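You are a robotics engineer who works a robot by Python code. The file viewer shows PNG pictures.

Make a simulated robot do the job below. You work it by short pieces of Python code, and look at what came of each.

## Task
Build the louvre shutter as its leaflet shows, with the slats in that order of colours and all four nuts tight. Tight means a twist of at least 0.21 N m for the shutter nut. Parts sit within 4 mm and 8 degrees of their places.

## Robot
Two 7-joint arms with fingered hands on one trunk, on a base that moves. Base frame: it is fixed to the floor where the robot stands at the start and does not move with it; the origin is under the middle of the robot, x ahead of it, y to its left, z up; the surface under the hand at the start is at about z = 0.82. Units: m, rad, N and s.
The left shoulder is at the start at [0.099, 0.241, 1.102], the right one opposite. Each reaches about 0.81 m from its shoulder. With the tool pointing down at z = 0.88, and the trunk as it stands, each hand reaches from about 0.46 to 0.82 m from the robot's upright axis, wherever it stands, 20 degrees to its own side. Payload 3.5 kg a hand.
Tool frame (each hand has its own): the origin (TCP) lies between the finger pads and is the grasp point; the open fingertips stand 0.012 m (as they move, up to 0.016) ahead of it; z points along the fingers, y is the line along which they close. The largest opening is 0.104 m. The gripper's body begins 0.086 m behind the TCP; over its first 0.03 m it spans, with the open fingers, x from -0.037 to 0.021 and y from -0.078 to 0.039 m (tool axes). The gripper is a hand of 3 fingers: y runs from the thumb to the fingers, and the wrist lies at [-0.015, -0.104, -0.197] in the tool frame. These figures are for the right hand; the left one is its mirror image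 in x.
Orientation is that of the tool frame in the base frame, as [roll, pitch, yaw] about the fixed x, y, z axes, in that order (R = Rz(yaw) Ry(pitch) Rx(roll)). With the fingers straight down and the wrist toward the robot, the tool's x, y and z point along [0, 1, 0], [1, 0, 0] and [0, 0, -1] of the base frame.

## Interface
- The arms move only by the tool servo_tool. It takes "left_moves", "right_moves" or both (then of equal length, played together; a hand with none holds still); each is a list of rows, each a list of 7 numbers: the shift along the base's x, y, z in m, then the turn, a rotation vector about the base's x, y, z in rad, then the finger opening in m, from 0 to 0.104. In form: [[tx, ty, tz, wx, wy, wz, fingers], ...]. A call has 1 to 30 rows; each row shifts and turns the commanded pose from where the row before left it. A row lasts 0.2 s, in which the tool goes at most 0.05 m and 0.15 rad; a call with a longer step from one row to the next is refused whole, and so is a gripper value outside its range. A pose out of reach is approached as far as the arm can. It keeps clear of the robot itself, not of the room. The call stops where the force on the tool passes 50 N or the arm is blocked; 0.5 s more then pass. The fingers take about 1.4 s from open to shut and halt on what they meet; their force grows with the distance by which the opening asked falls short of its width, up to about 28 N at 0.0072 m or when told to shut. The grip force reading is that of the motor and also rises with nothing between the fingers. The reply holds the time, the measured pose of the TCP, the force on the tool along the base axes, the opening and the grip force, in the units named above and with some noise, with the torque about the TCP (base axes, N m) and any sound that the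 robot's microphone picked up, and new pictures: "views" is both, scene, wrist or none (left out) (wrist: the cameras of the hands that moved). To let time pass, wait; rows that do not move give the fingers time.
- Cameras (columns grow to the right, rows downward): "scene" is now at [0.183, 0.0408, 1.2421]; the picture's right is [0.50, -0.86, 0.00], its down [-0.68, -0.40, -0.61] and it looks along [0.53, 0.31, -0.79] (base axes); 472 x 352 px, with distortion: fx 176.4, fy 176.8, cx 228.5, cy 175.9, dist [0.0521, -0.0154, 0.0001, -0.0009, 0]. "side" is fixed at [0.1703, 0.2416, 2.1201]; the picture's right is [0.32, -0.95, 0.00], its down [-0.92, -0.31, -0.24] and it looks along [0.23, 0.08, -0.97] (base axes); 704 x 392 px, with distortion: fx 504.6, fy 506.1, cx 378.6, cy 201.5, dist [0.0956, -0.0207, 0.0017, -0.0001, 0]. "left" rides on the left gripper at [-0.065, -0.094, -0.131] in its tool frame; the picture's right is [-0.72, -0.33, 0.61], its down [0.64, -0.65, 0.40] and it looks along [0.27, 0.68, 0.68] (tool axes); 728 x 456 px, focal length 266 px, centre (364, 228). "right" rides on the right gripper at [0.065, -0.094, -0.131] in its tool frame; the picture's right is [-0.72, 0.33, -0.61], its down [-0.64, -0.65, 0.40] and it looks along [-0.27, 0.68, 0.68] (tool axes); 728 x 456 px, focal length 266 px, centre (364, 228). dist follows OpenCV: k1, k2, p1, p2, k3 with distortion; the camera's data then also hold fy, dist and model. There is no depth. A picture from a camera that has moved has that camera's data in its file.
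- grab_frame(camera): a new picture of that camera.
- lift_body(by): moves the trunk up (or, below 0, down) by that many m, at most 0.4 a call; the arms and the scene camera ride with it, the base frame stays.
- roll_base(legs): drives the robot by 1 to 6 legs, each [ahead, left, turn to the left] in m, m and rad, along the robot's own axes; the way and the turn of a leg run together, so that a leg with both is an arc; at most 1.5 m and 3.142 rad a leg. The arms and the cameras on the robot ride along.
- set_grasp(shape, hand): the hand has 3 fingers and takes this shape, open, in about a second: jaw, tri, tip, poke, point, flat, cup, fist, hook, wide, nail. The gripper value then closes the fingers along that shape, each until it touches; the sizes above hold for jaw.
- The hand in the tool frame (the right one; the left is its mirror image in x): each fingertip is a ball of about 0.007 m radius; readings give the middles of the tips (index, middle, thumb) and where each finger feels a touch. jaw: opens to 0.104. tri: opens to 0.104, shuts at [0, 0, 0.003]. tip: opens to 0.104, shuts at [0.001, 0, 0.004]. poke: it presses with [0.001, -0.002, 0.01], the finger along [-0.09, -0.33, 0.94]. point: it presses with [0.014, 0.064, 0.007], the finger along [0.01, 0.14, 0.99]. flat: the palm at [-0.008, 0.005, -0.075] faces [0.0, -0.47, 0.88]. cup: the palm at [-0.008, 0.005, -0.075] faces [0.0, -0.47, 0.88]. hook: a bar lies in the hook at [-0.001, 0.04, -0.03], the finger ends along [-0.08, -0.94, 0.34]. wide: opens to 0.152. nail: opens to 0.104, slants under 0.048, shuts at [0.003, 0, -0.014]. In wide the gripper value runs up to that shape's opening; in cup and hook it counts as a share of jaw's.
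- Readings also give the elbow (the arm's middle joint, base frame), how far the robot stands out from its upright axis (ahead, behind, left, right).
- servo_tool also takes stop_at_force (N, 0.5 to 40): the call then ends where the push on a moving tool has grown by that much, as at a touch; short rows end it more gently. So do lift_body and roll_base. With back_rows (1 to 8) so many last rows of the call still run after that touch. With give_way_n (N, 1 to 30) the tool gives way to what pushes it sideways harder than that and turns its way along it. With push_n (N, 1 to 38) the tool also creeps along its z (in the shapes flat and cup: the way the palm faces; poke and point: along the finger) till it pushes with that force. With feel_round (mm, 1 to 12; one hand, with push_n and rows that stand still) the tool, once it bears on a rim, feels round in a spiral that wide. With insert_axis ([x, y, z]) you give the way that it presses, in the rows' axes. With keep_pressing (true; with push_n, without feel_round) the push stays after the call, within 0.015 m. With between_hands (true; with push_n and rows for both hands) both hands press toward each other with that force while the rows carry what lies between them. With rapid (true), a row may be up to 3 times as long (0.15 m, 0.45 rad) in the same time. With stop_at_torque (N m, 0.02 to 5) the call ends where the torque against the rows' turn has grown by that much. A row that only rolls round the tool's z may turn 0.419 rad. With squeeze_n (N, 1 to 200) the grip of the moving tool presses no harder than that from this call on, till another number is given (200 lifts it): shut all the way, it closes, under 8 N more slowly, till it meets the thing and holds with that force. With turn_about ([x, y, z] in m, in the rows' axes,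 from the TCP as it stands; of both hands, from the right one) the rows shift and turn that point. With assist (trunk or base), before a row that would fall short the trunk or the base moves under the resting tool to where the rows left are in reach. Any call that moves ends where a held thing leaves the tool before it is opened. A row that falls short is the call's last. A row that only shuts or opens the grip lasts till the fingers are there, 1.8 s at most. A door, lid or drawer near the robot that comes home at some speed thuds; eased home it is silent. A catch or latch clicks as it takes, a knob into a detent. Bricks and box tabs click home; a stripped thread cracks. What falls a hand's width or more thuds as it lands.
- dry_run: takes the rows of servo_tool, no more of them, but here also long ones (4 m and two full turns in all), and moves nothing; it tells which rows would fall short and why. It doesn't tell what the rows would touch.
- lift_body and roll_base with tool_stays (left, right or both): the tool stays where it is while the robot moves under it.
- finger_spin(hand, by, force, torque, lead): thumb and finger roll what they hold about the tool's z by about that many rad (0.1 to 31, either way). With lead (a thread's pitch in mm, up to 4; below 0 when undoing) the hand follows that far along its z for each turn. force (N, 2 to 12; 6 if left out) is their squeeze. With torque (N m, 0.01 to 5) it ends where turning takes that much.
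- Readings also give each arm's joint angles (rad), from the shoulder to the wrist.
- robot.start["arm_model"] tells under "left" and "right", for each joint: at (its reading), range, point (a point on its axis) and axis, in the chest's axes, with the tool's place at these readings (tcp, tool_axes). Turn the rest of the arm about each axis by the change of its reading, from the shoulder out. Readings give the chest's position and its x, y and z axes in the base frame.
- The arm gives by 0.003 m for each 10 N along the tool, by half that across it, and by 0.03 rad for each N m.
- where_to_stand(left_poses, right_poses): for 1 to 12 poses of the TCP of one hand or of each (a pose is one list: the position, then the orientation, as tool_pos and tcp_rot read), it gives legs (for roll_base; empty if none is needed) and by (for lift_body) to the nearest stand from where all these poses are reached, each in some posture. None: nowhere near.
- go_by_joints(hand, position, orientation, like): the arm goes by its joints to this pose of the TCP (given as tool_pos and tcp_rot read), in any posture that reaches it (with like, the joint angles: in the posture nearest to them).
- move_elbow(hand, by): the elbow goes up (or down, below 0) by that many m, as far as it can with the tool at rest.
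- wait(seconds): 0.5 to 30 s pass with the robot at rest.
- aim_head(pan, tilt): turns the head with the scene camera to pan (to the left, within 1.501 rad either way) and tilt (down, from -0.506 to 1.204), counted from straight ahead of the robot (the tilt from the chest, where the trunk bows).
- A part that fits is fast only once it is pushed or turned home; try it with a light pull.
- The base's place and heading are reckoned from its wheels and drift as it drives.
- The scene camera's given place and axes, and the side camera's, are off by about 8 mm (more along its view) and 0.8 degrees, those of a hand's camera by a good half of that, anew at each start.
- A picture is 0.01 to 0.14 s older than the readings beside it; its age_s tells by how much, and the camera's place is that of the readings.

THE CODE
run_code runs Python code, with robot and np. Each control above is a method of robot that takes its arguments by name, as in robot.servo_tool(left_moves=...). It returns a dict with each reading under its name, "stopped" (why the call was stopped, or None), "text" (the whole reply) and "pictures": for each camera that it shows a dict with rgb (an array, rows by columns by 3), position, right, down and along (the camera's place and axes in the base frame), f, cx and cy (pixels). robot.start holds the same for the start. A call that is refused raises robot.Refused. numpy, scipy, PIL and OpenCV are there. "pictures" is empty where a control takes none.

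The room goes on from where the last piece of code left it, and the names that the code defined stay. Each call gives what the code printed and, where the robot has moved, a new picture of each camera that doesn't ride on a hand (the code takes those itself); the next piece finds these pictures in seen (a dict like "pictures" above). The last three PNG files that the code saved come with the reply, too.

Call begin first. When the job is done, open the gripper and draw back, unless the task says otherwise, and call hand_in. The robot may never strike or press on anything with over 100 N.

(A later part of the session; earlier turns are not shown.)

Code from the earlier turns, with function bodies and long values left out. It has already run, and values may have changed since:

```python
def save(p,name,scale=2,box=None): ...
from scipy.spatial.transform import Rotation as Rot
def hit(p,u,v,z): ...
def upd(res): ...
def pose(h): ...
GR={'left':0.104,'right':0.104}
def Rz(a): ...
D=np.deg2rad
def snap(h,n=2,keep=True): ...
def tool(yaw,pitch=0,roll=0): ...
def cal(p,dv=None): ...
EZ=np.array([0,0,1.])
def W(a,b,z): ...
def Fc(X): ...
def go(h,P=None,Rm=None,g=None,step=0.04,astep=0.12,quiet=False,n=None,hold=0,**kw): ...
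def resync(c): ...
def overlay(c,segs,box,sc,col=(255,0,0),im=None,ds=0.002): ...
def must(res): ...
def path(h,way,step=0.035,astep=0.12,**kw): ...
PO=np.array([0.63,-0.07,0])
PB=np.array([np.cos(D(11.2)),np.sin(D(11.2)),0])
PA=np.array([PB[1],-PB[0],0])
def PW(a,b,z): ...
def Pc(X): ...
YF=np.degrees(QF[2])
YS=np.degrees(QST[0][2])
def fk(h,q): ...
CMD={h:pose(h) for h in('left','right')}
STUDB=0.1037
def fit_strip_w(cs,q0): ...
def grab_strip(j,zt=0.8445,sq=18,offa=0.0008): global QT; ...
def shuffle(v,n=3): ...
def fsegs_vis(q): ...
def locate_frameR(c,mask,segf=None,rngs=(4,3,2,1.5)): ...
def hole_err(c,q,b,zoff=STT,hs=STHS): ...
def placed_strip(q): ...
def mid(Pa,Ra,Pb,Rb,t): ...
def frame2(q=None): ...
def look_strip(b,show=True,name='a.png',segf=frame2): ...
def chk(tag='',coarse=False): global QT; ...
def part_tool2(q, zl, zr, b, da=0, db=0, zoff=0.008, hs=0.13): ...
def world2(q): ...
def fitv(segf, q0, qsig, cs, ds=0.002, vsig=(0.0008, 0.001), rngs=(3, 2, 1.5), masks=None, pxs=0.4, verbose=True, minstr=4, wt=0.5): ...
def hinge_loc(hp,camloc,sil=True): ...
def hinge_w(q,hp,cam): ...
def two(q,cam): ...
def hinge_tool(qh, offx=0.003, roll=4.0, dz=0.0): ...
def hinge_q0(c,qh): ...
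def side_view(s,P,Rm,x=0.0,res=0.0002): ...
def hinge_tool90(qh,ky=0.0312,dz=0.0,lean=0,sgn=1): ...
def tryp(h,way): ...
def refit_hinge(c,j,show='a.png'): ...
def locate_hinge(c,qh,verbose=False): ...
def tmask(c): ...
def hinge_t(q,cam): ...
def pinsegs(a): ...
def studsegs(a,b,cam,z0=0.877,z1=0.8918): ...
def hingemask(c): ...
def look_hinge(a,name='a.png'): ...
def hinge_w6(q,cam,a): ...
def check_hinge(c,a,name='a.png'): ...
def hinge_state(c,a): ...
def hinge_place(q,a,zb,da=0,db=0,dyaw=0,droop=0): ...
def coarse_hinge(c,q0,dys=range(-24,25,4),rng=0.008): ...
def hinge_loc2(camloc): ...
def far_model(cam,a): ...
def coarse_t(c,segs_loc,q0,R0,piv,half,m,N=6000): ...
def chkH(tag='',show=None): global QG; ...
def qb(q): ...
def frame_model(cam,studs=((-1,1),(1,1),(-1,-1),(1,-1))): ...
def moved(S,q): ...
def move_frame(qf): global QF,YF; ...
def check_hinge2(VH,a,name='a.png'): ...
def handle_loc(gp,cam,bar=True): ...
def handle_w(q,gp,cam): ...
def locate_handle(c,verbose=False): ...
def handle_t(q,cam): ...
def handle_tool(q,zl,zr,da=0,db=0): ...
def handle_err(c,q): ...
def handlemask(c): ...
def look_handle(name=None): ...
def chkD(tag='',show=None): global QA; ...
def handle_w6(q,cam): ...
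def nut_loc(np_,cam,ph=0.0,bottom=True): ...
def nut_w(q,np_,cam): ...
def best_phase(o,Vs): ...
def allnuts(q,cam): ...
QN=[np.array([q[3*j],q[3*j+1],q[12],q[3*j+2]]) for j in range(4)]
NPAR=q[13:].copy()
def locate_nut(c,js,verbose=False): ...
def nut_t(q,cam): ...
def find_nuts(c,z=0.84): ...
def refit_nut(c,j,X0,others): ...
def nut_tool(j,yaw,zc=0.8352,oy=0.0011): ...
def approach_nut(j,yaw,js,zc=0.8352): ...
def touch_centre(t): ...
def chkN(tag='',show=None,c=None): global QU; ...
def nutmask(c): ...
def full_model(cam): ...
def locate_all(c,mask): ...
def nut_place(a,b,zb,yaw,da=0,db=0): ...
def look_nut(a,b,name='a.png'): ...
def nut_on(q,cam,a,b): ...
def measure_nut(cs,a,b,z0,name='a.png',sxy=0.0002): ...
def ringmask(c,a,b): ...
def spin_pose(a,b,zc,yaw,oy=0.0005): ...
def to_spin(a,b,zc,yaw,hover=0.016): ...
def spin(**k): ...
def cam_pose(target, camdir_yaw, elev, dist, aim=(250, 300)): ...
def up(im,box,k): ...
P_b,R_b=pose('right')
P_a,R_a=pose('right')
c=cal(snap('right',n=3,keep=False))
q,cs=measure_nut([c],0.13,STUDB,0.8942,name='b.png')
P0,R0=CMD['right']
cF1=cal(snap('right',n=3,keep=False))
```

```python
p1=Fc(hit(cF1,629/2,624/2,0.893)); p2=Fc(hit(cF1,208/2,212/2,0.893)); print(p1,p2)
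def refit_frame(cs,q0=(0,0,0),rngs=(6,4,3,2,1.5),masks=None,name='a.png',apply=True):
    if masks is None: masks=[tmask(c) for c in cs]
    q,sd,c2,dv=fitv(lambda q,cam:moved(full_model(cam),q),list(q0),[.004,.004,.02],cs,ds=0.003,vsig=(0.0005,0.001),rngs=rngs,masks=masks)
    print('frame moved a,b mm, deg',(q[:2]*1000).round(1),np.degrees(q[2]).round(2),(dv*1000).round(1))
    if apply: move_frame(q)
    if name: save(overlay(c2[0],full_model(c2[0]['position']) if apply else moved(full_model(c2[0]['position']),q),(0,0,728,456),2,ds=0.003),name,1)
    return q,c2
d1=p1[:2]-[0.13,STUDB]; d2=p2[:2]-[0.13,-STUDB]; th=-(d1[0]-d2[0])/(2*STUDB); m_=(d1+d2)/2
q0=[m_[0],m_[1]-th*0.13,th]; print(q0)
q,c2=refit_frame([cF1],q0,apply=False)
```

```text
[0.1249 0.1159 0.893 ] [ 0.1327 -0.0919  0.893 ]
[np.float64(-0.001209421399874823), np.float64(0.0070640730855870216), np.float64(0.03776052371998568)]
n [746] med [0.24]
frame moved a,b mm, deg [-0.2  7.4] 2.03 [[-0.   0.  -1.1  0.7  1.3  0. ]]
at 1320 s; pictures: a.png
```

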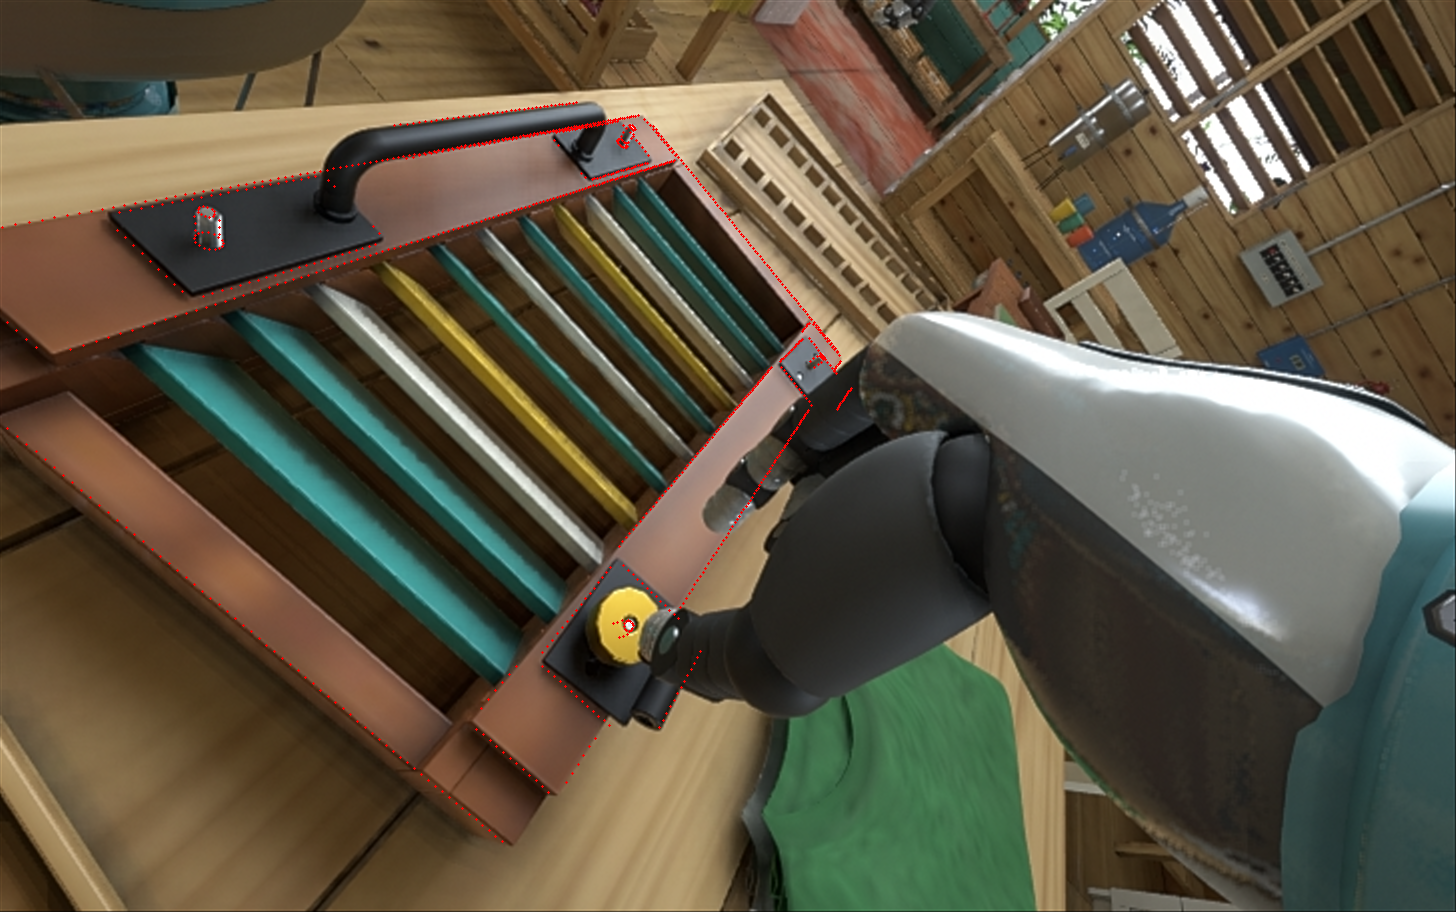

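```python
move_frame(q); print(YF)
for sh in('tri','jaw'):
    r=upd(robot.set_grasp(shape=sh,hand='right')); GR['right']=0.104
    for g in(0.036,0.028):
        r=go('right',g=g,hold=3,quiet=True); print(sh,g,r['right_gripper_width'],r['right_fingertips'])
r=go('right',g=0.037,hold=3)
print(r['text'])
```

```text
24.732735029875105
tri 0.036 0.0362 [[0.0091, 0.0255, 0.0039], [-0.0091, 0.0254, 0.0035], [0.0001, -0.0265, 0.0034]]
tri 0.028 0.0274 [[0.0081, 0.0205, 0.0046], [-0.0091, 0.0212, 0.0046], [-0.0003, -0.0225, 0.0031]]
jaw 0.036 0.0345 [[0.0061, 0.0255, 0.004], [-0.0111, 0.025, 0.0045], [-0.0013, -0.0262, 0.0039]]
jaw 0.028 0.0279 [[0.0066, 0.0217, 0.0049], [-0.01, 0.0213, 0.0036], [-0.0005, -0.0223, 0.0034]]
right t 1329.5 pos [0.5804 0.1826 0.9636] err mm [ 0.6 -1.3  0.8] mrad [0. 0. 0.] F [-0.19, 0.09, 0.03] w 0.0365 gf 0.1 | stop: None 
t: 1329.5
left_tool_pos: [0.0594, 0.7845, 0.9819]
left_tcp_rot: [-3.138, 0.005, 1.797]
left_force: [-1.0, -0.1, 1.2]
left_mean force: [0.06, -0.02, -0.05]
left_moment: [-0.03, 0.01, 0.0]
left_gripper_width: 0.0101
left_finger_force: 0.0
left_shape: jaw
left_fingertips: [[-0.007, 0.0125, 0.0037], [0.0111, 0.0123, 0.0039], [-0.0005, -0.0127, 0.0027]]
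left_joint angles: [2.449, 1.862, -1.421, 1.532, 1.686, -1.702, -0.454]
left_elbow: [-0.1715, 0.6007, 1.0064]
right_tool_pos: [0.5804, 0.1826, 0.9636]
right_tcp_rot: [-3.141, 0.006, -2.565]
right_force: [1.1, -0.2, 0.5]
right_mean force: [-0.19, 0.09, 0.03]
right_moment: [-0.02, -0.05, -0.05]
right_gripper_width: 0.0365
right_finger_force: 0.1
right_shape: jaw
right_fingertips: [[0.0053, 0.0252, 0.0041], [-0.0113, 0.0261, 0.0037], [-0.0007, -0.0268, 0.0028]]
right_joint angles: [1.861, 0.447, -1.04, 1.075, 1.888, -1.716, -1.007]
right_elbow: [0.4811, -0.0904, 1.0493]
right joints allow a turn about the tool's z of: [3.665, -0.524]
trunk travel left (down, up): [-0.135, 0.619]
robot x, y, heading: [-0.0315, 0.0746, 0.4]
stands out: [0.691, 0.24, 0.702, 0.425]
chest position: [0.0672, 0.1143, 1.0412]
chest axes: [[0.88, 0.3719, -0.2953], [-0.3893, 0.9211, 0.0], [0.272, 0.115, 0.9554]]
head pan, tilt: [-0.148, 0.852]
at 1330 s; pictures: scene, side
```

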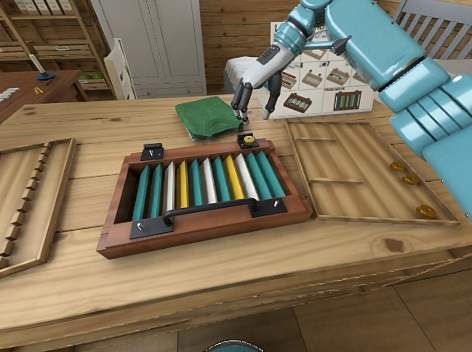

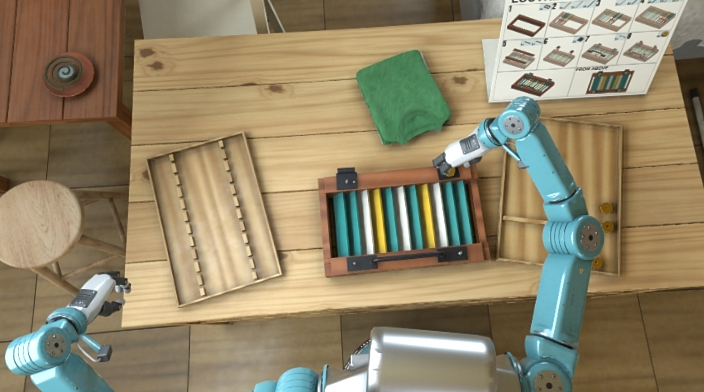

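```python
r=upd(robot.set_grasp(shape='tri',hand='right')); GR['right']=0.104
go('right',g=0.036,hold=3,quiet=True)
def tri_pose(a,b,zc,yaw,oy=0.0005):
    Rm=tool(yaw); return W(a,b,zc)-Rm@np.array([0.0,oy,0.0038]),Rm
def to_tri(a,b,zc,yaw,hover=0.018):
    P,Rm=tri_pose(a,b,zc,yaw)
    path('right',[(P+hover*EZ,Rm)],step=0.01,astep=0.08)
    c=cal(snap('right',keep=False)); c,dv=locate_all(c,ringmask(c,a,b)); resync(c)
    must(go('right',P+0.003*EZ,Rm,step=0.003,stop_at_force=2.5,quiet=True))
    c=cal(snap('right',keep=False)); c,dv=locate_all(c,ringmask(c,a,b)); resync(c)
    go('right',P,Rm,step=0.001,stop_at_force=2.5,quiet=True)
    c=cal(snap('right',keep=False)); c,dv=locate_all(c,ringmask(c,a,b)); resync(c)
    print('grip centre off (a,b,z mm)',((Fc(c['tcp'])-Fc(P))*1000).round(1),c['state']['right_mean force'],c['state'].get('right_touch')); return c
def wrench(n=8,h='right'):
    M=[];F=[]
    for i in range(n):
        r=upd(robot.wait(seconds=0.5)); M.append(r[h+'_moment']); F.append(r[h+'_mean force'])
    return np.mean(F,0),np.mean(M,0),np.std(M,0,ddof=1)/np.sqrt(n),r
print(tryp('right',[tri_pose(0.13,STUDB,0.91,YF+120),tri_pose(0.13,STUDB,0.889,YF+120),tri_pose(0.13,STUDB,0.889,YF+60)]))
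c=to_tri(0.13,STUDB,0.8895,YF+120)
q,cs=measure_nut([c],0.13,STUDB,0.8942,name='a.png')
F0,M0,sM,r=wrench(10); print(F0.round(2),M0.round(3),sM.round(3))
r=go('right',g=0,hold=6,squeeze_n=6)
F,M,sM,r=wrench(6); print(F.round(2),M.round(3),sM.round(3),r['right_fingertips'],r.get('right_touch'))
```

```text
(True, '')
grip centre off (a,b,z mm) [-0.6  1.3  1. ] [0.23, -0.26, -0.04] None
nut [ -0.   -0.1 893.5  -1.9  -0.1] phase 2.4 sd z 0.31 1340
[-0.02 -0.02  0.05] [0.006 0.003 0.005] [0.005 0.008 0.006]
right t 1345.6 pos [0.5922 0.1924 0.8939] err mm [ 1.6  0.7 -0.4] mrad [-4.  1.  0.] F [-0.94, 1.05, 0.11] w 0.0228 gf 6.3 | stop: None 
[-1.4   1.65  0.08] [ 0.015  0.028 -0.015] [0.003 0.003 0.01 ] [[0.0085, 0.0192, 0.0037], [-0.0085, 0.0178, 0.004], [0.0009, -0.0185, 0.0031]] [[0.0078, 0.0139, 0.0042], [-0.005, 0.0142, 0.0047], [-0.0003, -0.0136, 0.0032]]
at 1349 s; pictures: scene, side, a.png
```

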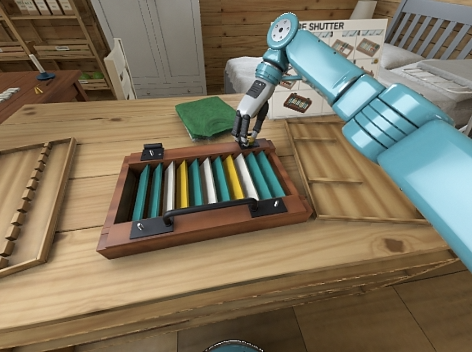

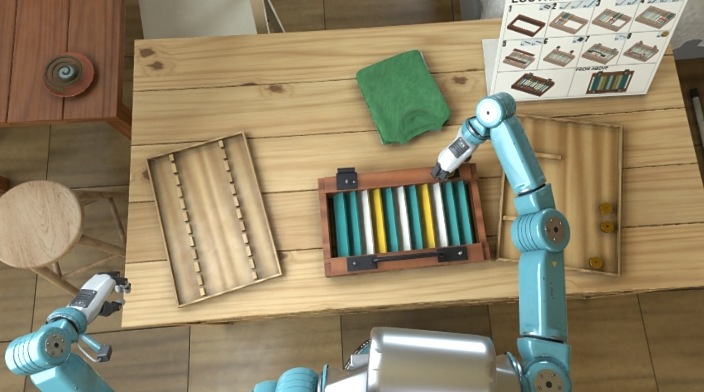

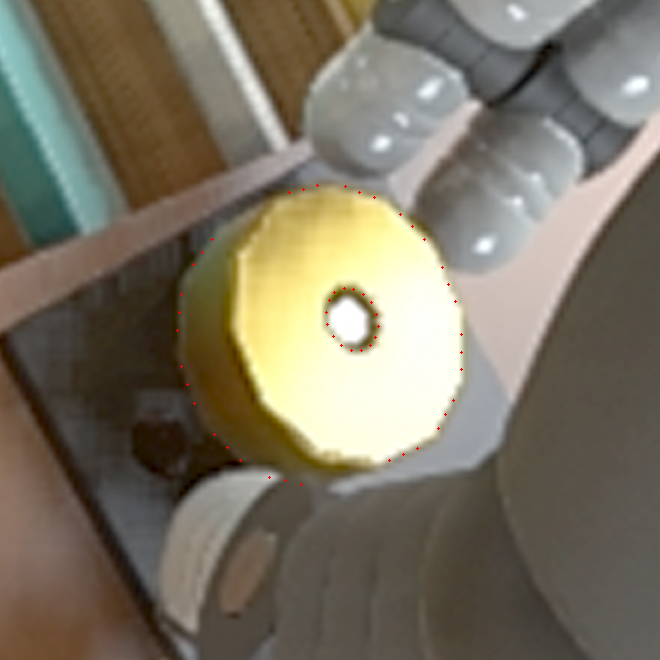

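```python
def rep(tag,n=6):
    F,M,sM,r=wrench(n); P,Rm=pose('right'); yaw=np.degrees(np.arctan2(Rm[1,1],Rm[0,1]))-YF
    print(tag,'yaw %.1f'%yaw,'F',F.round(1),'M',M.round(3),'+-%.3f'%sM[2],'w',r['right_gripper_width'],'gf',r['right_finger_force'],'tips',(np.array(r['right_fingertips'])*1000).round(0).tolist(),r.get('sound',''))
    return F,M,r
def turn(deg,c0=np.array([0,0.0005,0]),**kw):
    P,Rm=CMD['right']; R2=Rz(D(-deg))@Rm; o=P+Rm@c0
    return go('right',o-R2@c0,R2,astep=0.03,quiet=True,**kw)
r=go('right',g=0,hold=4,squeeze_n=14,quiet=True); rep('14N')
for k in range(3):
    r=turn(3,stop_at_torque=0.2); F,M,r=rep('turn')
    if M[2]>0.2 or np.hypot(*F[:2])>6: break
c=cal(snap('right',keep=False)); q,cs=measure_nut([c],0.13,STUDB,0.8942,name='a.png')
```

```text
14N yaw 120.2 F [-1.5  2.5 -0.1] M [ 0.028  0.033 -0.035] +-0.006 w 0.0209 gf 13.7 tips [[8.0, 19.0, 3.0], [-8.0, 17.0, 4.0], [0.0, -18.0, 3.0]] 
turn yaw 117.2 F [-0.6  0.9  0. ] M [0.018 0.038 0.005] +-0.010 w 0.0206 gf 13.8 tips [[9.0, 19.0, 4.0], [-8.0, 17.0, 4.0], [-0.0, -18.0, 3.0]] 
turn yaw 114.3 F [-1.2  2.6 -0. ] M [0.027 0.028 0.077] +-0.006 w 0.0206 gf 14.2 tips [[9.0, 18.0, 4.0], [-8.0, 17.0, 4.0], [-0.0, -18.0, 3.0]] 
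turn yaw 111.4 F [-0.1  3.  -0.2] M [0.037 0.017 0.138] +-0.009 w 0.0207 gf 14.4 tips [[9.0, 18.0, 4.0], [-8.0, 17.0, 4.0], [-0.0, -18.0, 3.0]] 
nut [  0.   -0.2 894.   -2.    3.1] phase 6.1 sd z 0.35 837
at 1365 s; pictures: scene, side, a.png
```

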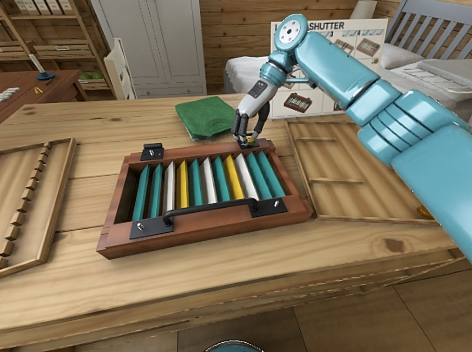

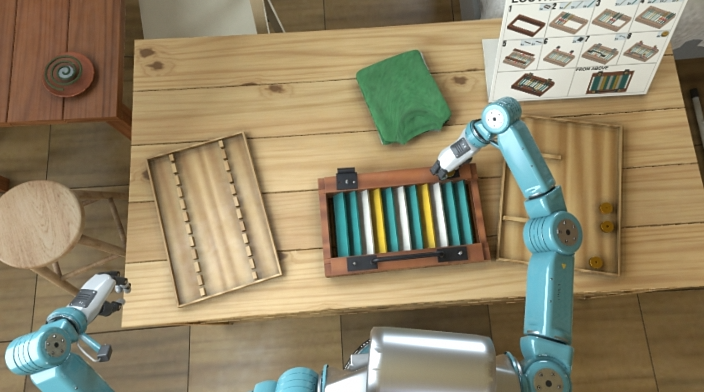

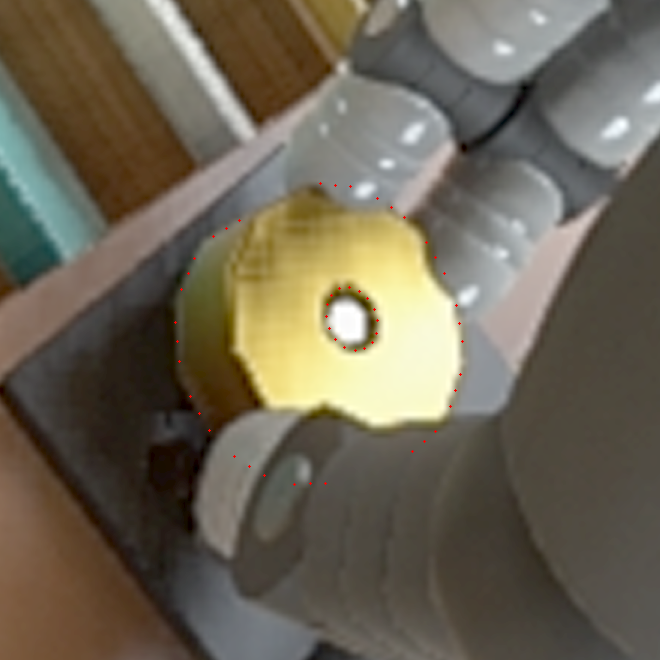

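```python
for k in range(6):
    r=turn(2.5,stop_at_torque=0.2); F,M,r=rep('turn')
    if M[2]>0.255 or np.hypot(*F[:2])>6: break
c=cal(snap('right',keep=False)); q,cs=measure_nut([c],0.13,STUDB,0.8942,name='a.png')
q_,c2=refit_frame([c],rngs=(4,3,2,1.5),masks=[ringmask(c,0.13,STUDB)],name=None,apply=False)
```

```text
turn yaw 109.0 F [ 0.5  3.3 -0.1] M [0.005 0.012 0.182] +-0.009 w 0.0212 gf 14.3 tips [[9.0, 18.0, 4.0], [-10.0, 17.0, 4.0], [-0.0, -18.0, 3.0]] 
turn yaw 106.6 F [0.3 3.3 0. ] M [0.012 0.008 0.198] +-0.009 w 0.0212 gf 14.0 tips [[9.0, 18.0, 4.0], [-10.0, 17.0, 4.0], [-0.0, -18.0, 3.0]] 
turn yaw 103.8 F [ 1.7  1.9 -0.1] M [ 0.003 -0.003  0.225] +-0.008 w 0.0213 gf 13.9 tips [[9.0, 18.0, 4.0], [-9.0, 17.0, 4.0], [-0.0, -18.0, 3.0]] 
turn yaw 101.3 F [ 2.8  1.9 -0.1] M [0.027 0.007 0.215] +-0.010 w 0.0214 gf 13.9 tips [[9.0, 18.0, 4.0], [-9.0, 17.0, 4.0], [-0.0, -18.0, 3.0]] 
turn yaw 98.9 F [2.5 3.3 0. ] M [0.025 0.005 0.228] +-0.008 w 0.0212 gf 13.7 tips [[9.0, 18.0, 4.0], [-9.0, 17.0, 4.0], [-0.0, -18.0, 3.0]] 
turn yaw 96.4 F [ 3.3  1.2 -0.1] M [ 0.003 -0.     0.25 ] +-0.006 w 0.0212 gf 13.9 tips [[8.0, 18.0, 4.0], [-9.0, 17.0, 4.0], [-1.0, -19.0, 4.0]] 
nut [ -0.   -0.1 895.   -1.7   1.4] phase 22.9 sd z 0.35 733
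n [477] med [0.17]
frame moved a,b mm, deg [1.  0.4] -0.04 [[-0.   0.  -0.6  1.6  0.5 -0. ]]
at 1388 s; pictures: scene, side, a.png
```

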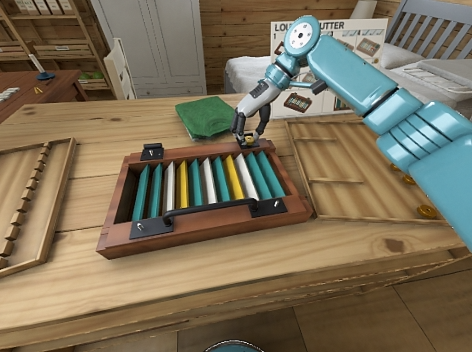

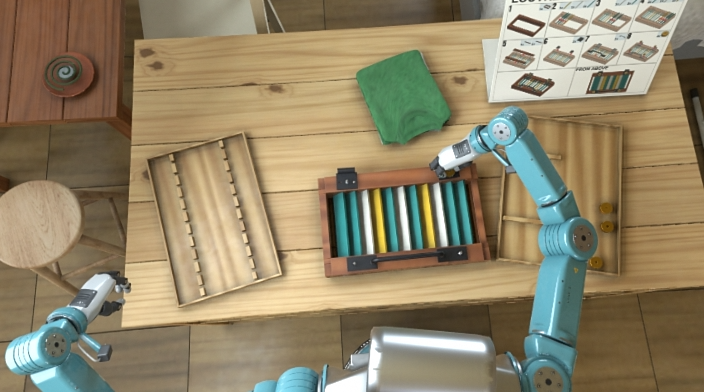

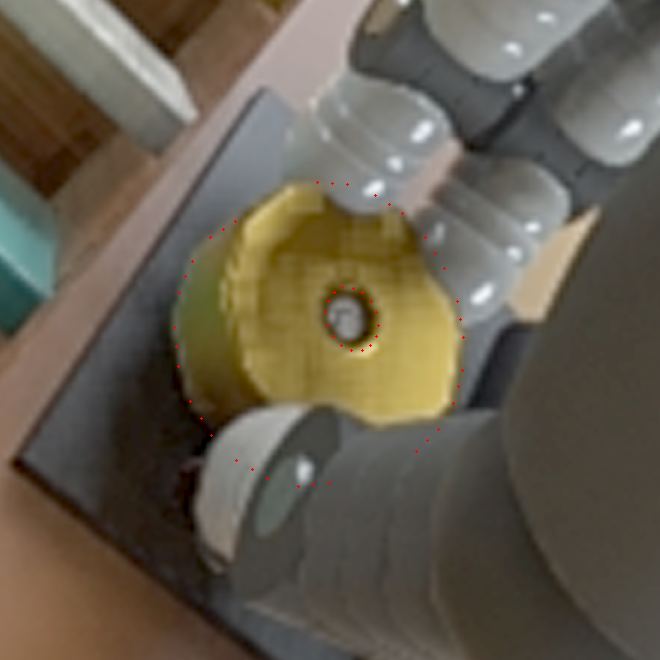

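```python
r=go('right',g=0,hold=3,squeeze_n=17,quiet=True)
for k in range(5):
    r=turn(2.5,stop_at_torque=0.2); F,M,r=rep('turn',8)
    if M[2]>0.278 or np.hypot(*F[:2])>6: break
F,M,r=rep('final',14)
c=cal(snap('right',keep=False)); q,cs=measure_nut([c],0.13,STUDB,0.8942,name='a.png')
```

```text
turn yaw 93.9 F [3.1 2.1 0. ] M [ 0.014 -0.006  0.239] +-0.006 w 0.02 gf 16.7 tips [[9.0, 16.0, 4.0], [-9.0, 17.0, 4.0], [-1.0, -17.0, 3.0]] 
turn yaw 91.4 F [ 3.4  1.4 -0.1] M [0.004 0.002 0.26 ] +-0.008 w 0.0198 gf 16.8 tips [[8.0, 17.0, 4.0], [-9.0, 17.0, 4.0], [-1.0, -17.0, 3.0]] 
turn yaw 89.0 F [3.3 1.5 0. ] M [ 0.005 -0.003  0.28 ] +-0.007 w 0.0204 gf 17.0 tips [[8.0, 18.0, 4.0], [-9.0, 17.0, 4.0], [-1.0, -17.0, 3.0]] 
final yaw 88.8 F [3.3 1.4 0. ] M [ 0.018 -0.005  0.251] +-0.006 w 0.0207 gf 17.0 tips [[8.0, 18.0, 4.0], [-9.0, 17.0, 4.0], [-1.0, -18.0, 2.0]] 
nut [ -0.   -0.  894.2  -0.7  -0.3] phase 11.6 sd z 0.36 725
at 1411 s; pictures: scene, side, a.png
```

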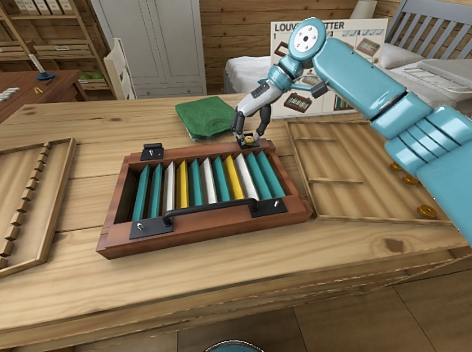

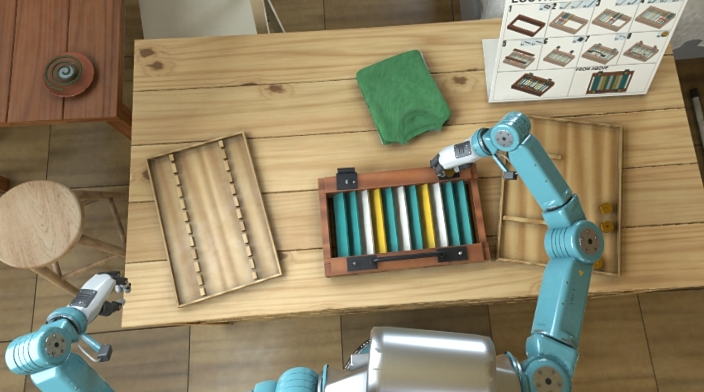

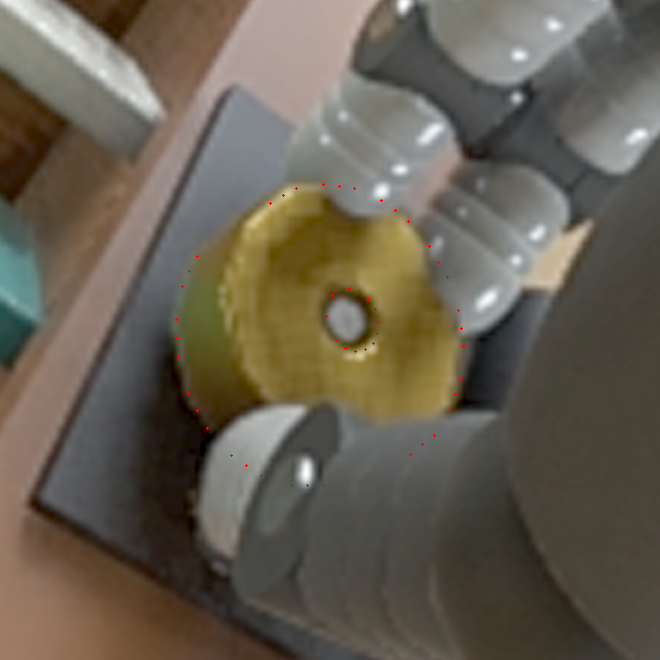

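```python
for k in range(2):
    r=turn(2.5,stop_at_torque=0.2); F,M,r=rep('turn',10)
r=turn(-6); rep('eased',3)
r=go('right',g=0.036,hold=4,squeeze_n=200); F,M,r=rep('open',10)
P0,R0=CMD['right']; go('right',P0+0.06*EZ,R0,step=0.008,stop_at_force=3)
c=cal(snap('right',n=3,keep=False)); q_,c2=refit_frame([c],rngs=(4,3,2,1.5),masks=[ringmask(c,0.13,STUDB)],name=None,apply=True)
q,cs=measure_nut([c],0.13,STUDB,0.8942,name='a.png')
```

```text
turn yaw 86.7 F [ 3.3  1.1 -0. ] M [0.017 0.007 0.279] +-0.007 w 0.0208 gf 16.7 tips [[9.0, 17.0, 4.0], [-10.0, 16.0, 4.0], [-1.0, -18.0, 2.0]] 
turn yaw 83.9 F [ 3.3  1.2 -0.1] M [0.017 0.01  0.284] +-0.007 w 0.0207 gf 17.3 tips [[7.0, 18.0, 4.0], [-10.0, 16.0, 4.0], [-1.0, -18.0, 2.0]] 
eased yaw 89.7 F [ 5.5  2.2 -0.1] M [-0.01 -0.02  0.11] +-0.010 w 0.0203 gf 16.8 tips [[9.0, 17.0, 4.0], [-10.0, 16.0, 3.0], [1.0, -18.0, 4.0]] 
right t 1428.3 pos [0.5927 0.1935 0.8941] err mm [ 2.3  2.  -0.2] mrad [-4.  4. -2.] F [0.28, 0.18, 0.2] w 0.0349 gf 0.0 | stop: None 
open yaw 89.6 F [ 0.   0.1 -0.1] M [ 0.001 -0.013 -0.006] +-0.007 w 0.0349 gf 0.1 tips [[8.0, 25.0, 4.0], [-8.0, 25.0, 3.0], [-0.0, -26.0, 4.0]] 
right t 1436.3 pos [0.5911 0.1915 0.9556] err mm [ 0.7 -0.   1.3] mrad [-5.  8. -3.] F [1.5, -0.3, 0.0] w 0.0349 gf 0.0 | stop: None 
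n [792] med [0.24]
frame moved a,b mm, deg [-0.1  0.3] -0.0 [[-0.  -0.  -0.9  2.   0.2  0. ]]
nut [ -0.1  -0.1 893.7  -0.4  -0.1] phase 18.6 sd z 0.43 1535
at 1437 s; pictures: scene, side, a.png
```

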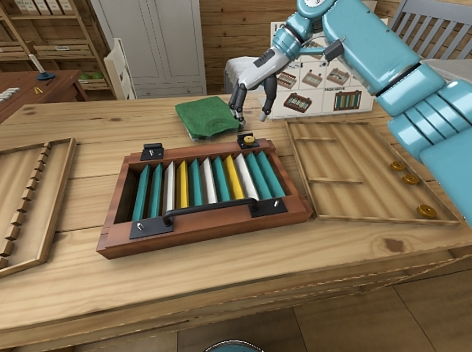

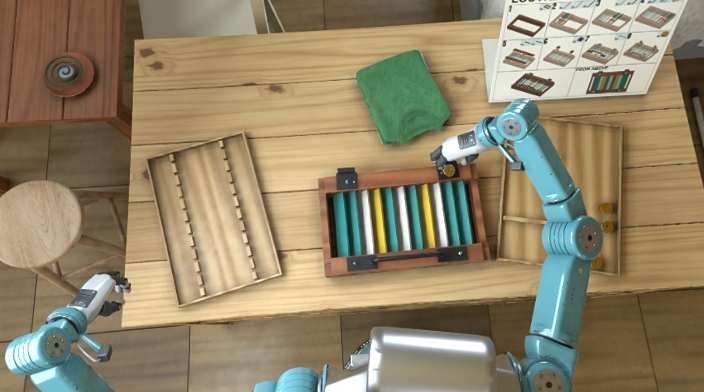

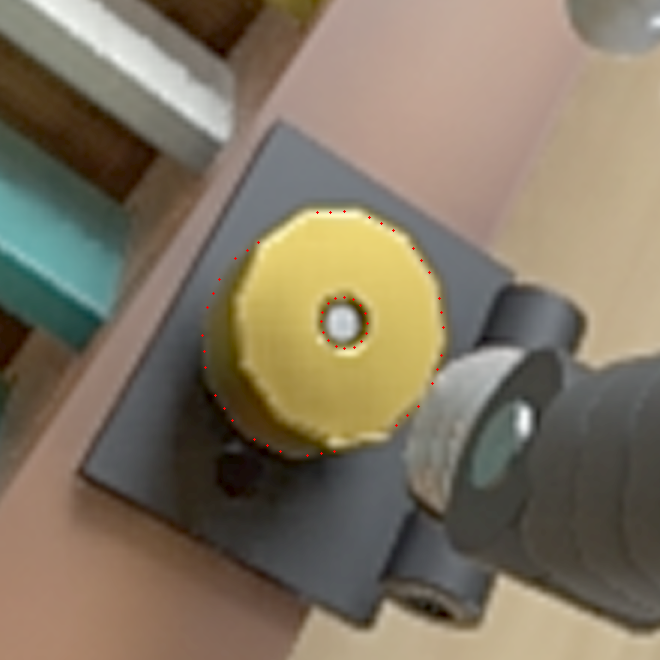

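```python
print(PO,PA,PB,YS)
way=[(W(0.16,0.08,0.985),tool(YF+70)),(PW(0.14,-0.05,0.98),tool(YS+45)),(PW(0.14,-0.06,0.92),tool(YS+45))]
path('right',way,step=0.025)
cT=cal(snap('right',n=3,keep=False)); print(cT['state']['right_elbow'])
fn_=find_nuts(cT); print([(Pc(p_).round(4),s_) for p_,s_ in fn_])
save(overlay(cT,sum([nut_w(QN[j],NPAR,cT['position']) for j in(0,1,3)],[]),(0,0,728,456),2,ds=0.002),'a.png',1)
```

```text
[ 0.6306 -0.0667  0.    ] [ 0.1983 -0.9801  0.    ] [0.9801 0.1983 0.    ] 11.345983655048556
[0.294, -0.377, 1.0537]
[(array([-0.7766,  0.793 ,  0.836 ]), np.int32(1833)), (array([-0.1142, -0.0924,  0.836 ]), np.int32(5907)), (array([ 0.1401, -0.0178,  0.836 ]), np.int32(427)), (array([ 0.1311, -0.1617,  0.836 ]), np.int32(4096)), (array([ 0.1558, -0.068 ,  0.836 ]), np.int32(1736)), (array([ 0.1895, -0.1208,  0.836 ]), np.int32(4590))]
at 1443 s; pictures: scene, side, a.png
```

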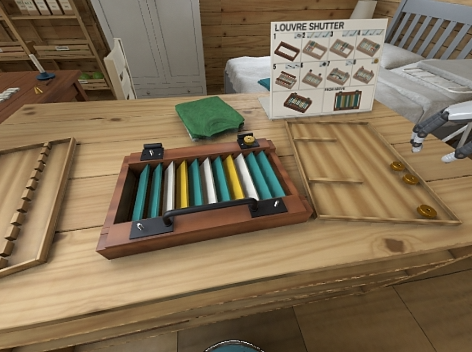

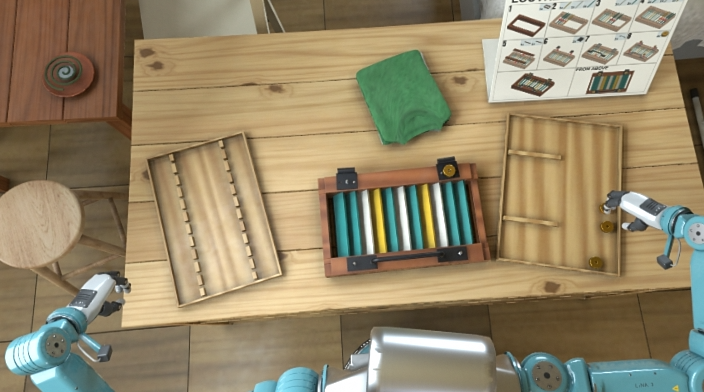

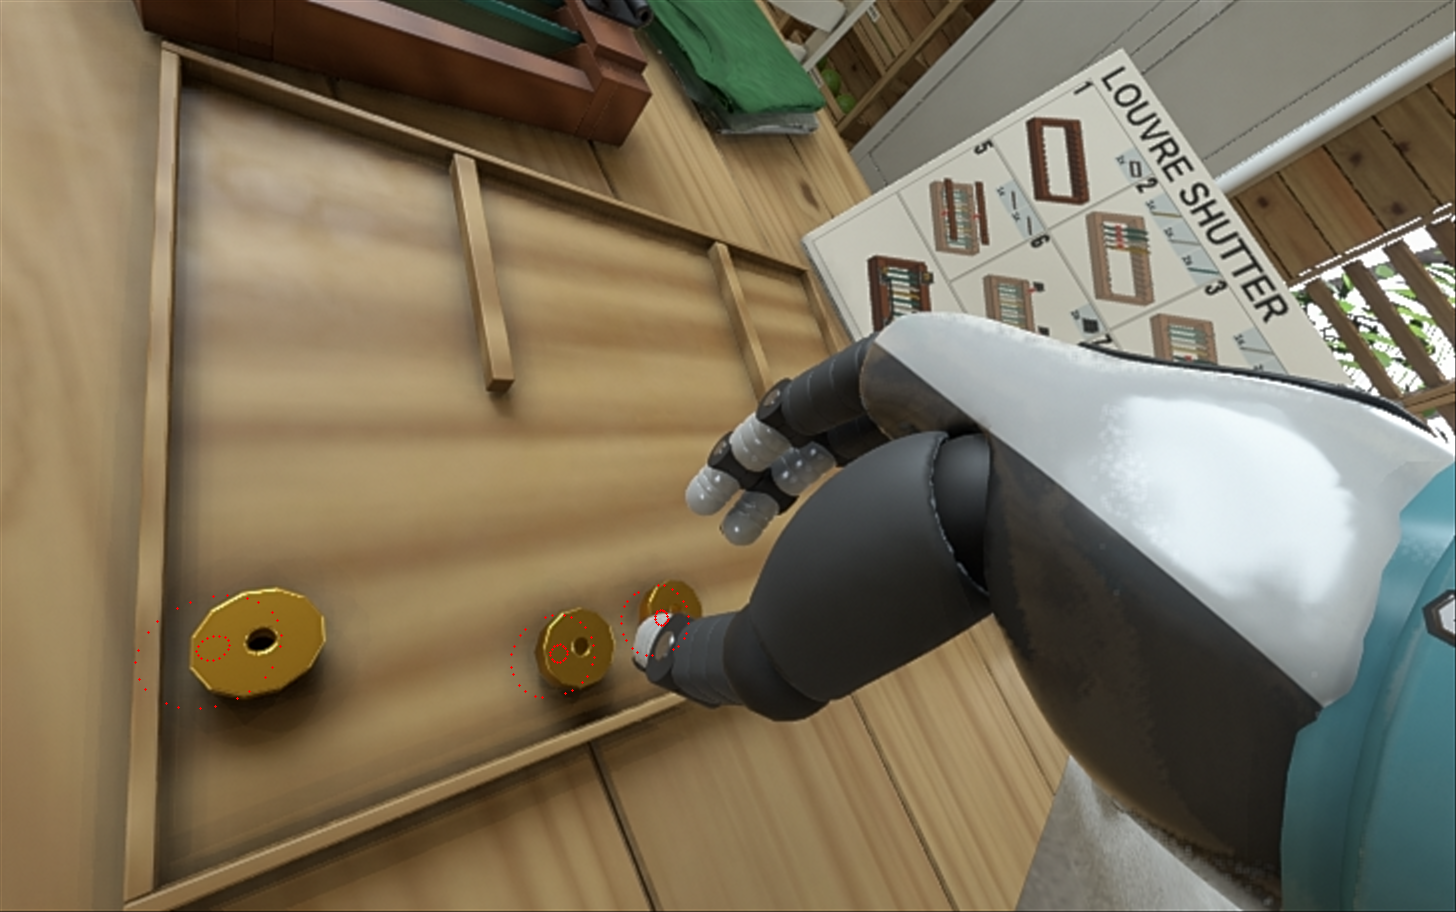

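```python
for j,uv in((3,(262,638)),(1,(581,646)),(0,(678,607))):
    X=hit(cT,uv[0]/2,uv[1]/2,0.84); print(j,Pc(QN[j][:3]).round(4),Pc(X).round(4)); QN[j][:2]=X[:2]
for j in(3,1,0): refit_nut(cT,j,QN[j][:3],[k for k in(0,1,3) if k!=j])
for uv in((178,60),(165,450),(155,890),(400,795),(670,695)):
    print([Pc(hit(cT,uv[0]/2,uv[1]/2,z)).round(4) for z in(0.84,)])
save(overlay(cT,sum([nut_w(QN[j],NPAR,cT['position']) for j in(0,1,3)],[]),(50,250,400,456),4,ds=0.002),'a.png',1)
for j,ys in((0,(30,45,60)),(1,(30,45,60)),(3,(75,90,100))):
    for y in ys:
        P,Rm=nut_tool(j,YS+y); print(j,y,tryp('right',[(P+0.04*EZ,Rm),(P,Rm)]))
```

```text
3 [ 0.1247 -0.1712  0.8401] [ 0.1245 -0.161   0.84  ]
1 [ 0.1503 -0.076   0.8401] [ 0.1499 -0.0666  0.84  ]
0 [ 0.147  -0.0275  0.8401] [ 0.1445 -0.0174  0.84  ]
[ 124.4186 -161.3539  840.0827] 2.7255248349081564
[149.7032 -66.6883 840.0827] 7.357046242567604
[146.3203 -18.4032 840.0827] 10.191337731513245
[array([-0.101 , -0.1817,  0.84  ])]
[array([ 0.0647, -0.1817,  0.84  ])]
[array([ 0.1781, -0.1809,  0.84  ])]
[array([ 0.1777, -0.1309,  0.84  ])]
[array([ 0.1786, -0.0323,  0.84  ])]
0 30 (True, '')
0 45 (True, '')
0 60 (True, '')
1 30 (True, '')
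1 45 (True, '')
1 60 (True, '')
3 75 (True, '')
3 90 (True, '')
3 100 (True, '')
at 1443 s; pictures: scene, side, a.png
```

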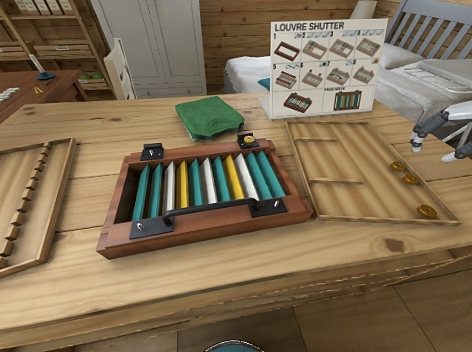

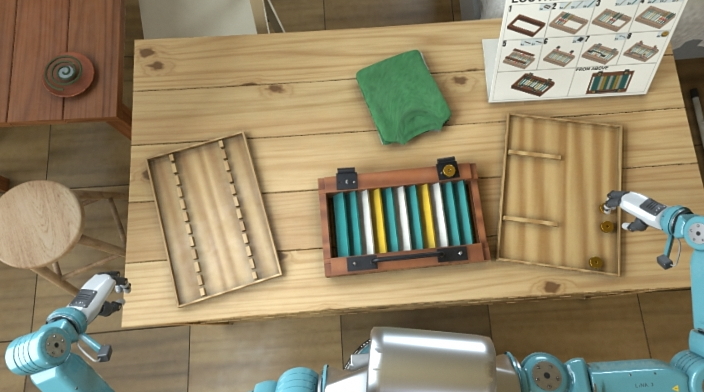

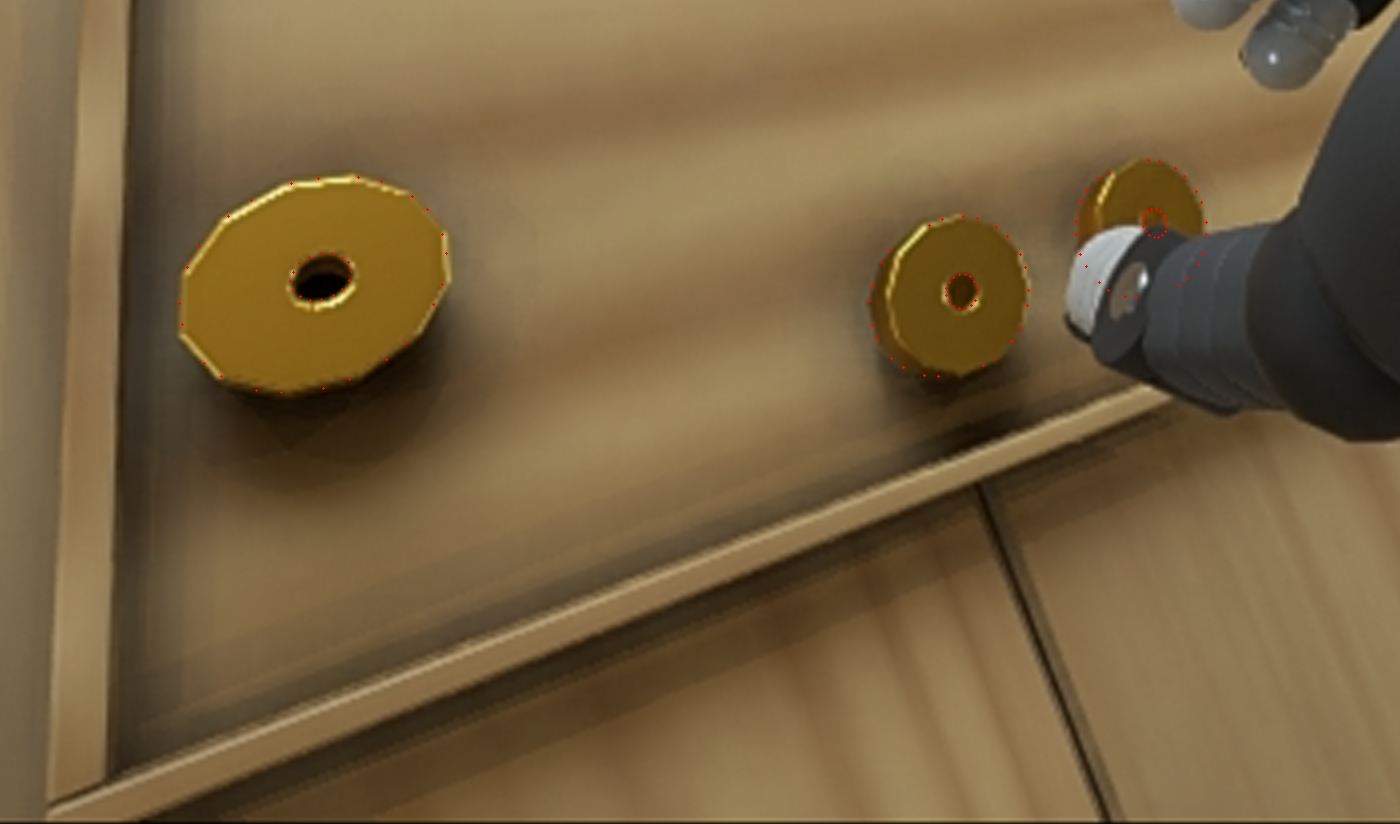

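```python
go('right',g=0.034,hold=3,quiet=True)
c,o=approach_nut(0,55.2,[0,1])
```

```text
right t 1450.5 pos [ 0.6408 -0.2167  0.8388] err mm [-0.2 -2.   0.1] mrad [-1.  5. -0.] F [0.4, -0.2, -0.6] w 0.034 gf 0.1 | stop: None 
n [78] med [0.5]
[ 0.4  1.5 -0.9 -0.   0.2 -0.1] (array([ 0.2, -0.3, -0.7]), array([-1. ,  3.6,  0.6])) nut in tool [ 0.3  1.2 -2.1] [0.62, 0.09, 0.01] None
at 1451 s; pictures: scene, side, b.png
```

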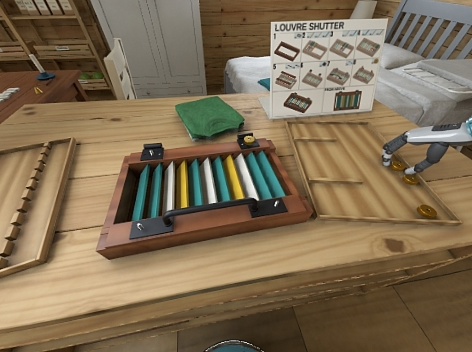

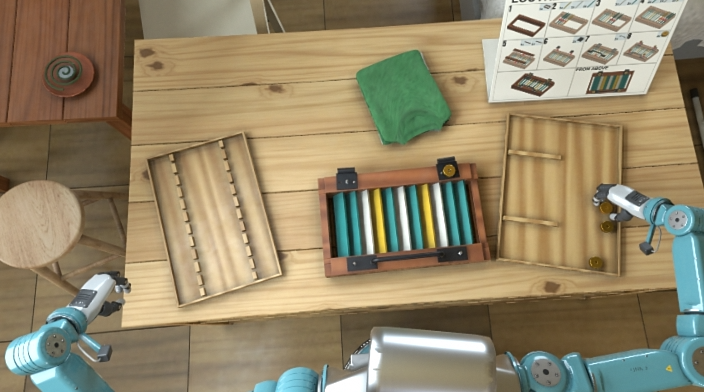

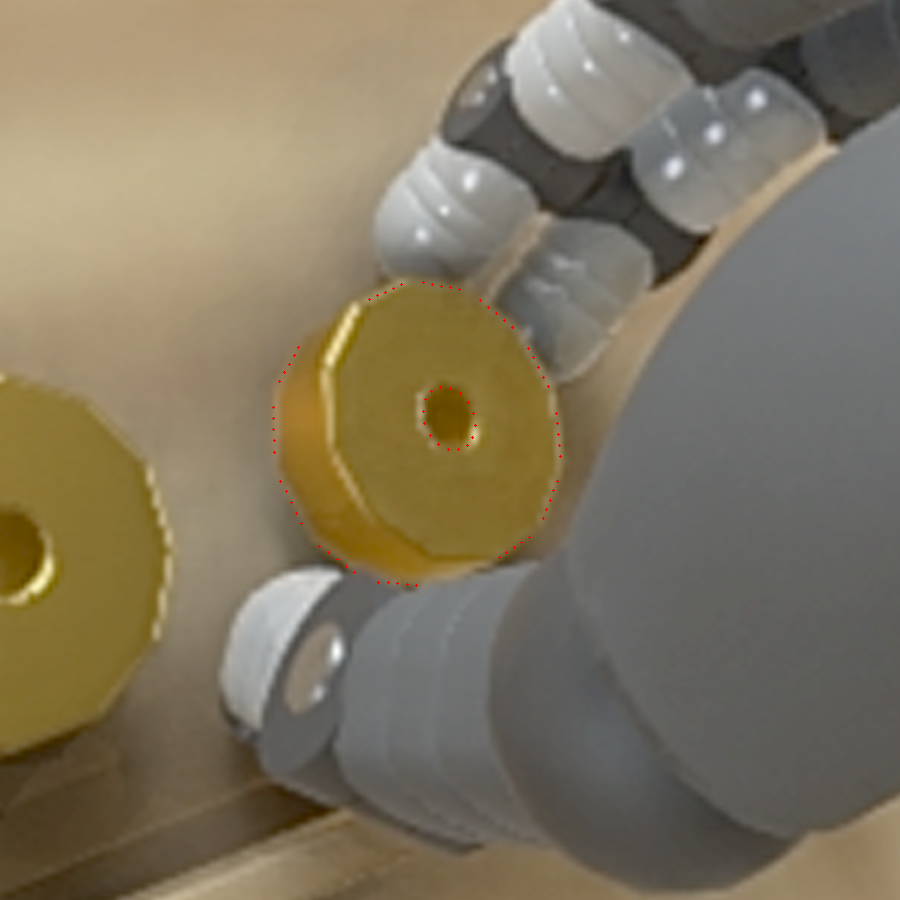

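```python
QU=np.r_[o,0,0,0]; TC=[]
go('right',g=0,hold=6,squeeze_n=5); chkN('grip')
P0,R0=CMD['right']; must(go('right',P0+0.008*EZ,R0,step=0.002,quiet=True)); chkN('up8')
must(go('right',P0+0.025*EZ,R0,step=0.004,quiet=True)); chkN('up25',show='b.png')
print(tryp('right',[nut_place(-0.13,STUDB,0.93,YF+90),nut_place(-0.13,STUDB,0.882,YF+90)]))
for y in(60,80,100,110,120):print(y,tryp('right',[tri_pose(-0.13,STUDB,0.95,YF+y),tri_pose(-0.13,STUDB,0.889,YF+y)]))
```

```text
right t 1453.2 pos [ 0.6409 -0.2167  0.8388] err mm [-0.3 -1.7  0.8] mrad [ 1.  0. -1.] F [-0.26, 0.14, 0.22] w 0.0236 gf 5.0 | stop: None 
grip 1453.7 [ -0.1   0.5  -2.1   2.5 -10.  511.9] 554 0.0236 5.1 [0.08, -0.03, -0.21] [[0.0045, 0.0139, 0.0038], [-0.0076, 0.0131, 0.0049], [-0.0003, -0.0137, 0.0036]]
up8 1455.4 [ -0.2   0.5  -2.    5.6 -17.8   0.9] 598 0.0236 4.7 [0.14, 0.15, -0.52] [[0.0048, 0.0145, 0.0035], [-0.0067, 0.0133, 0.0033], [-0.0001, -0.0141, 0.0029]]
up25 1458.0 [ -0.5   0.1  -1.1   7.3 -23.9  18. ] 742 0.0231 5.0 [-0.25, -0.1, -0.49] [[0.0053, 0.0128, 0.0037], [-0.007, 0.0126, 0.0037], [-0.0004, -0.0152, 0.0035]]
(True, '')
60 (True, '')
80 (True, '')
100 (False, 'right hand would fall short: row 14 (row 14: the arm is stretched; short by 0.019 m and 0.035 rad; the last pose is in reach with')
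110 (False, 'right hand would fall short: row 14 (row 14: the arm is stretched; short by 0.042 m and 0.087 rad; no clear posture reaches the la')
120 (False, 'right hand would fall short: row 13, 14 (row 13: the arm is stretched; short by 0.015 m and 0.035 rad; no clear posture reaches th')
at 1458 s; pictures: scene, side, b.png
```

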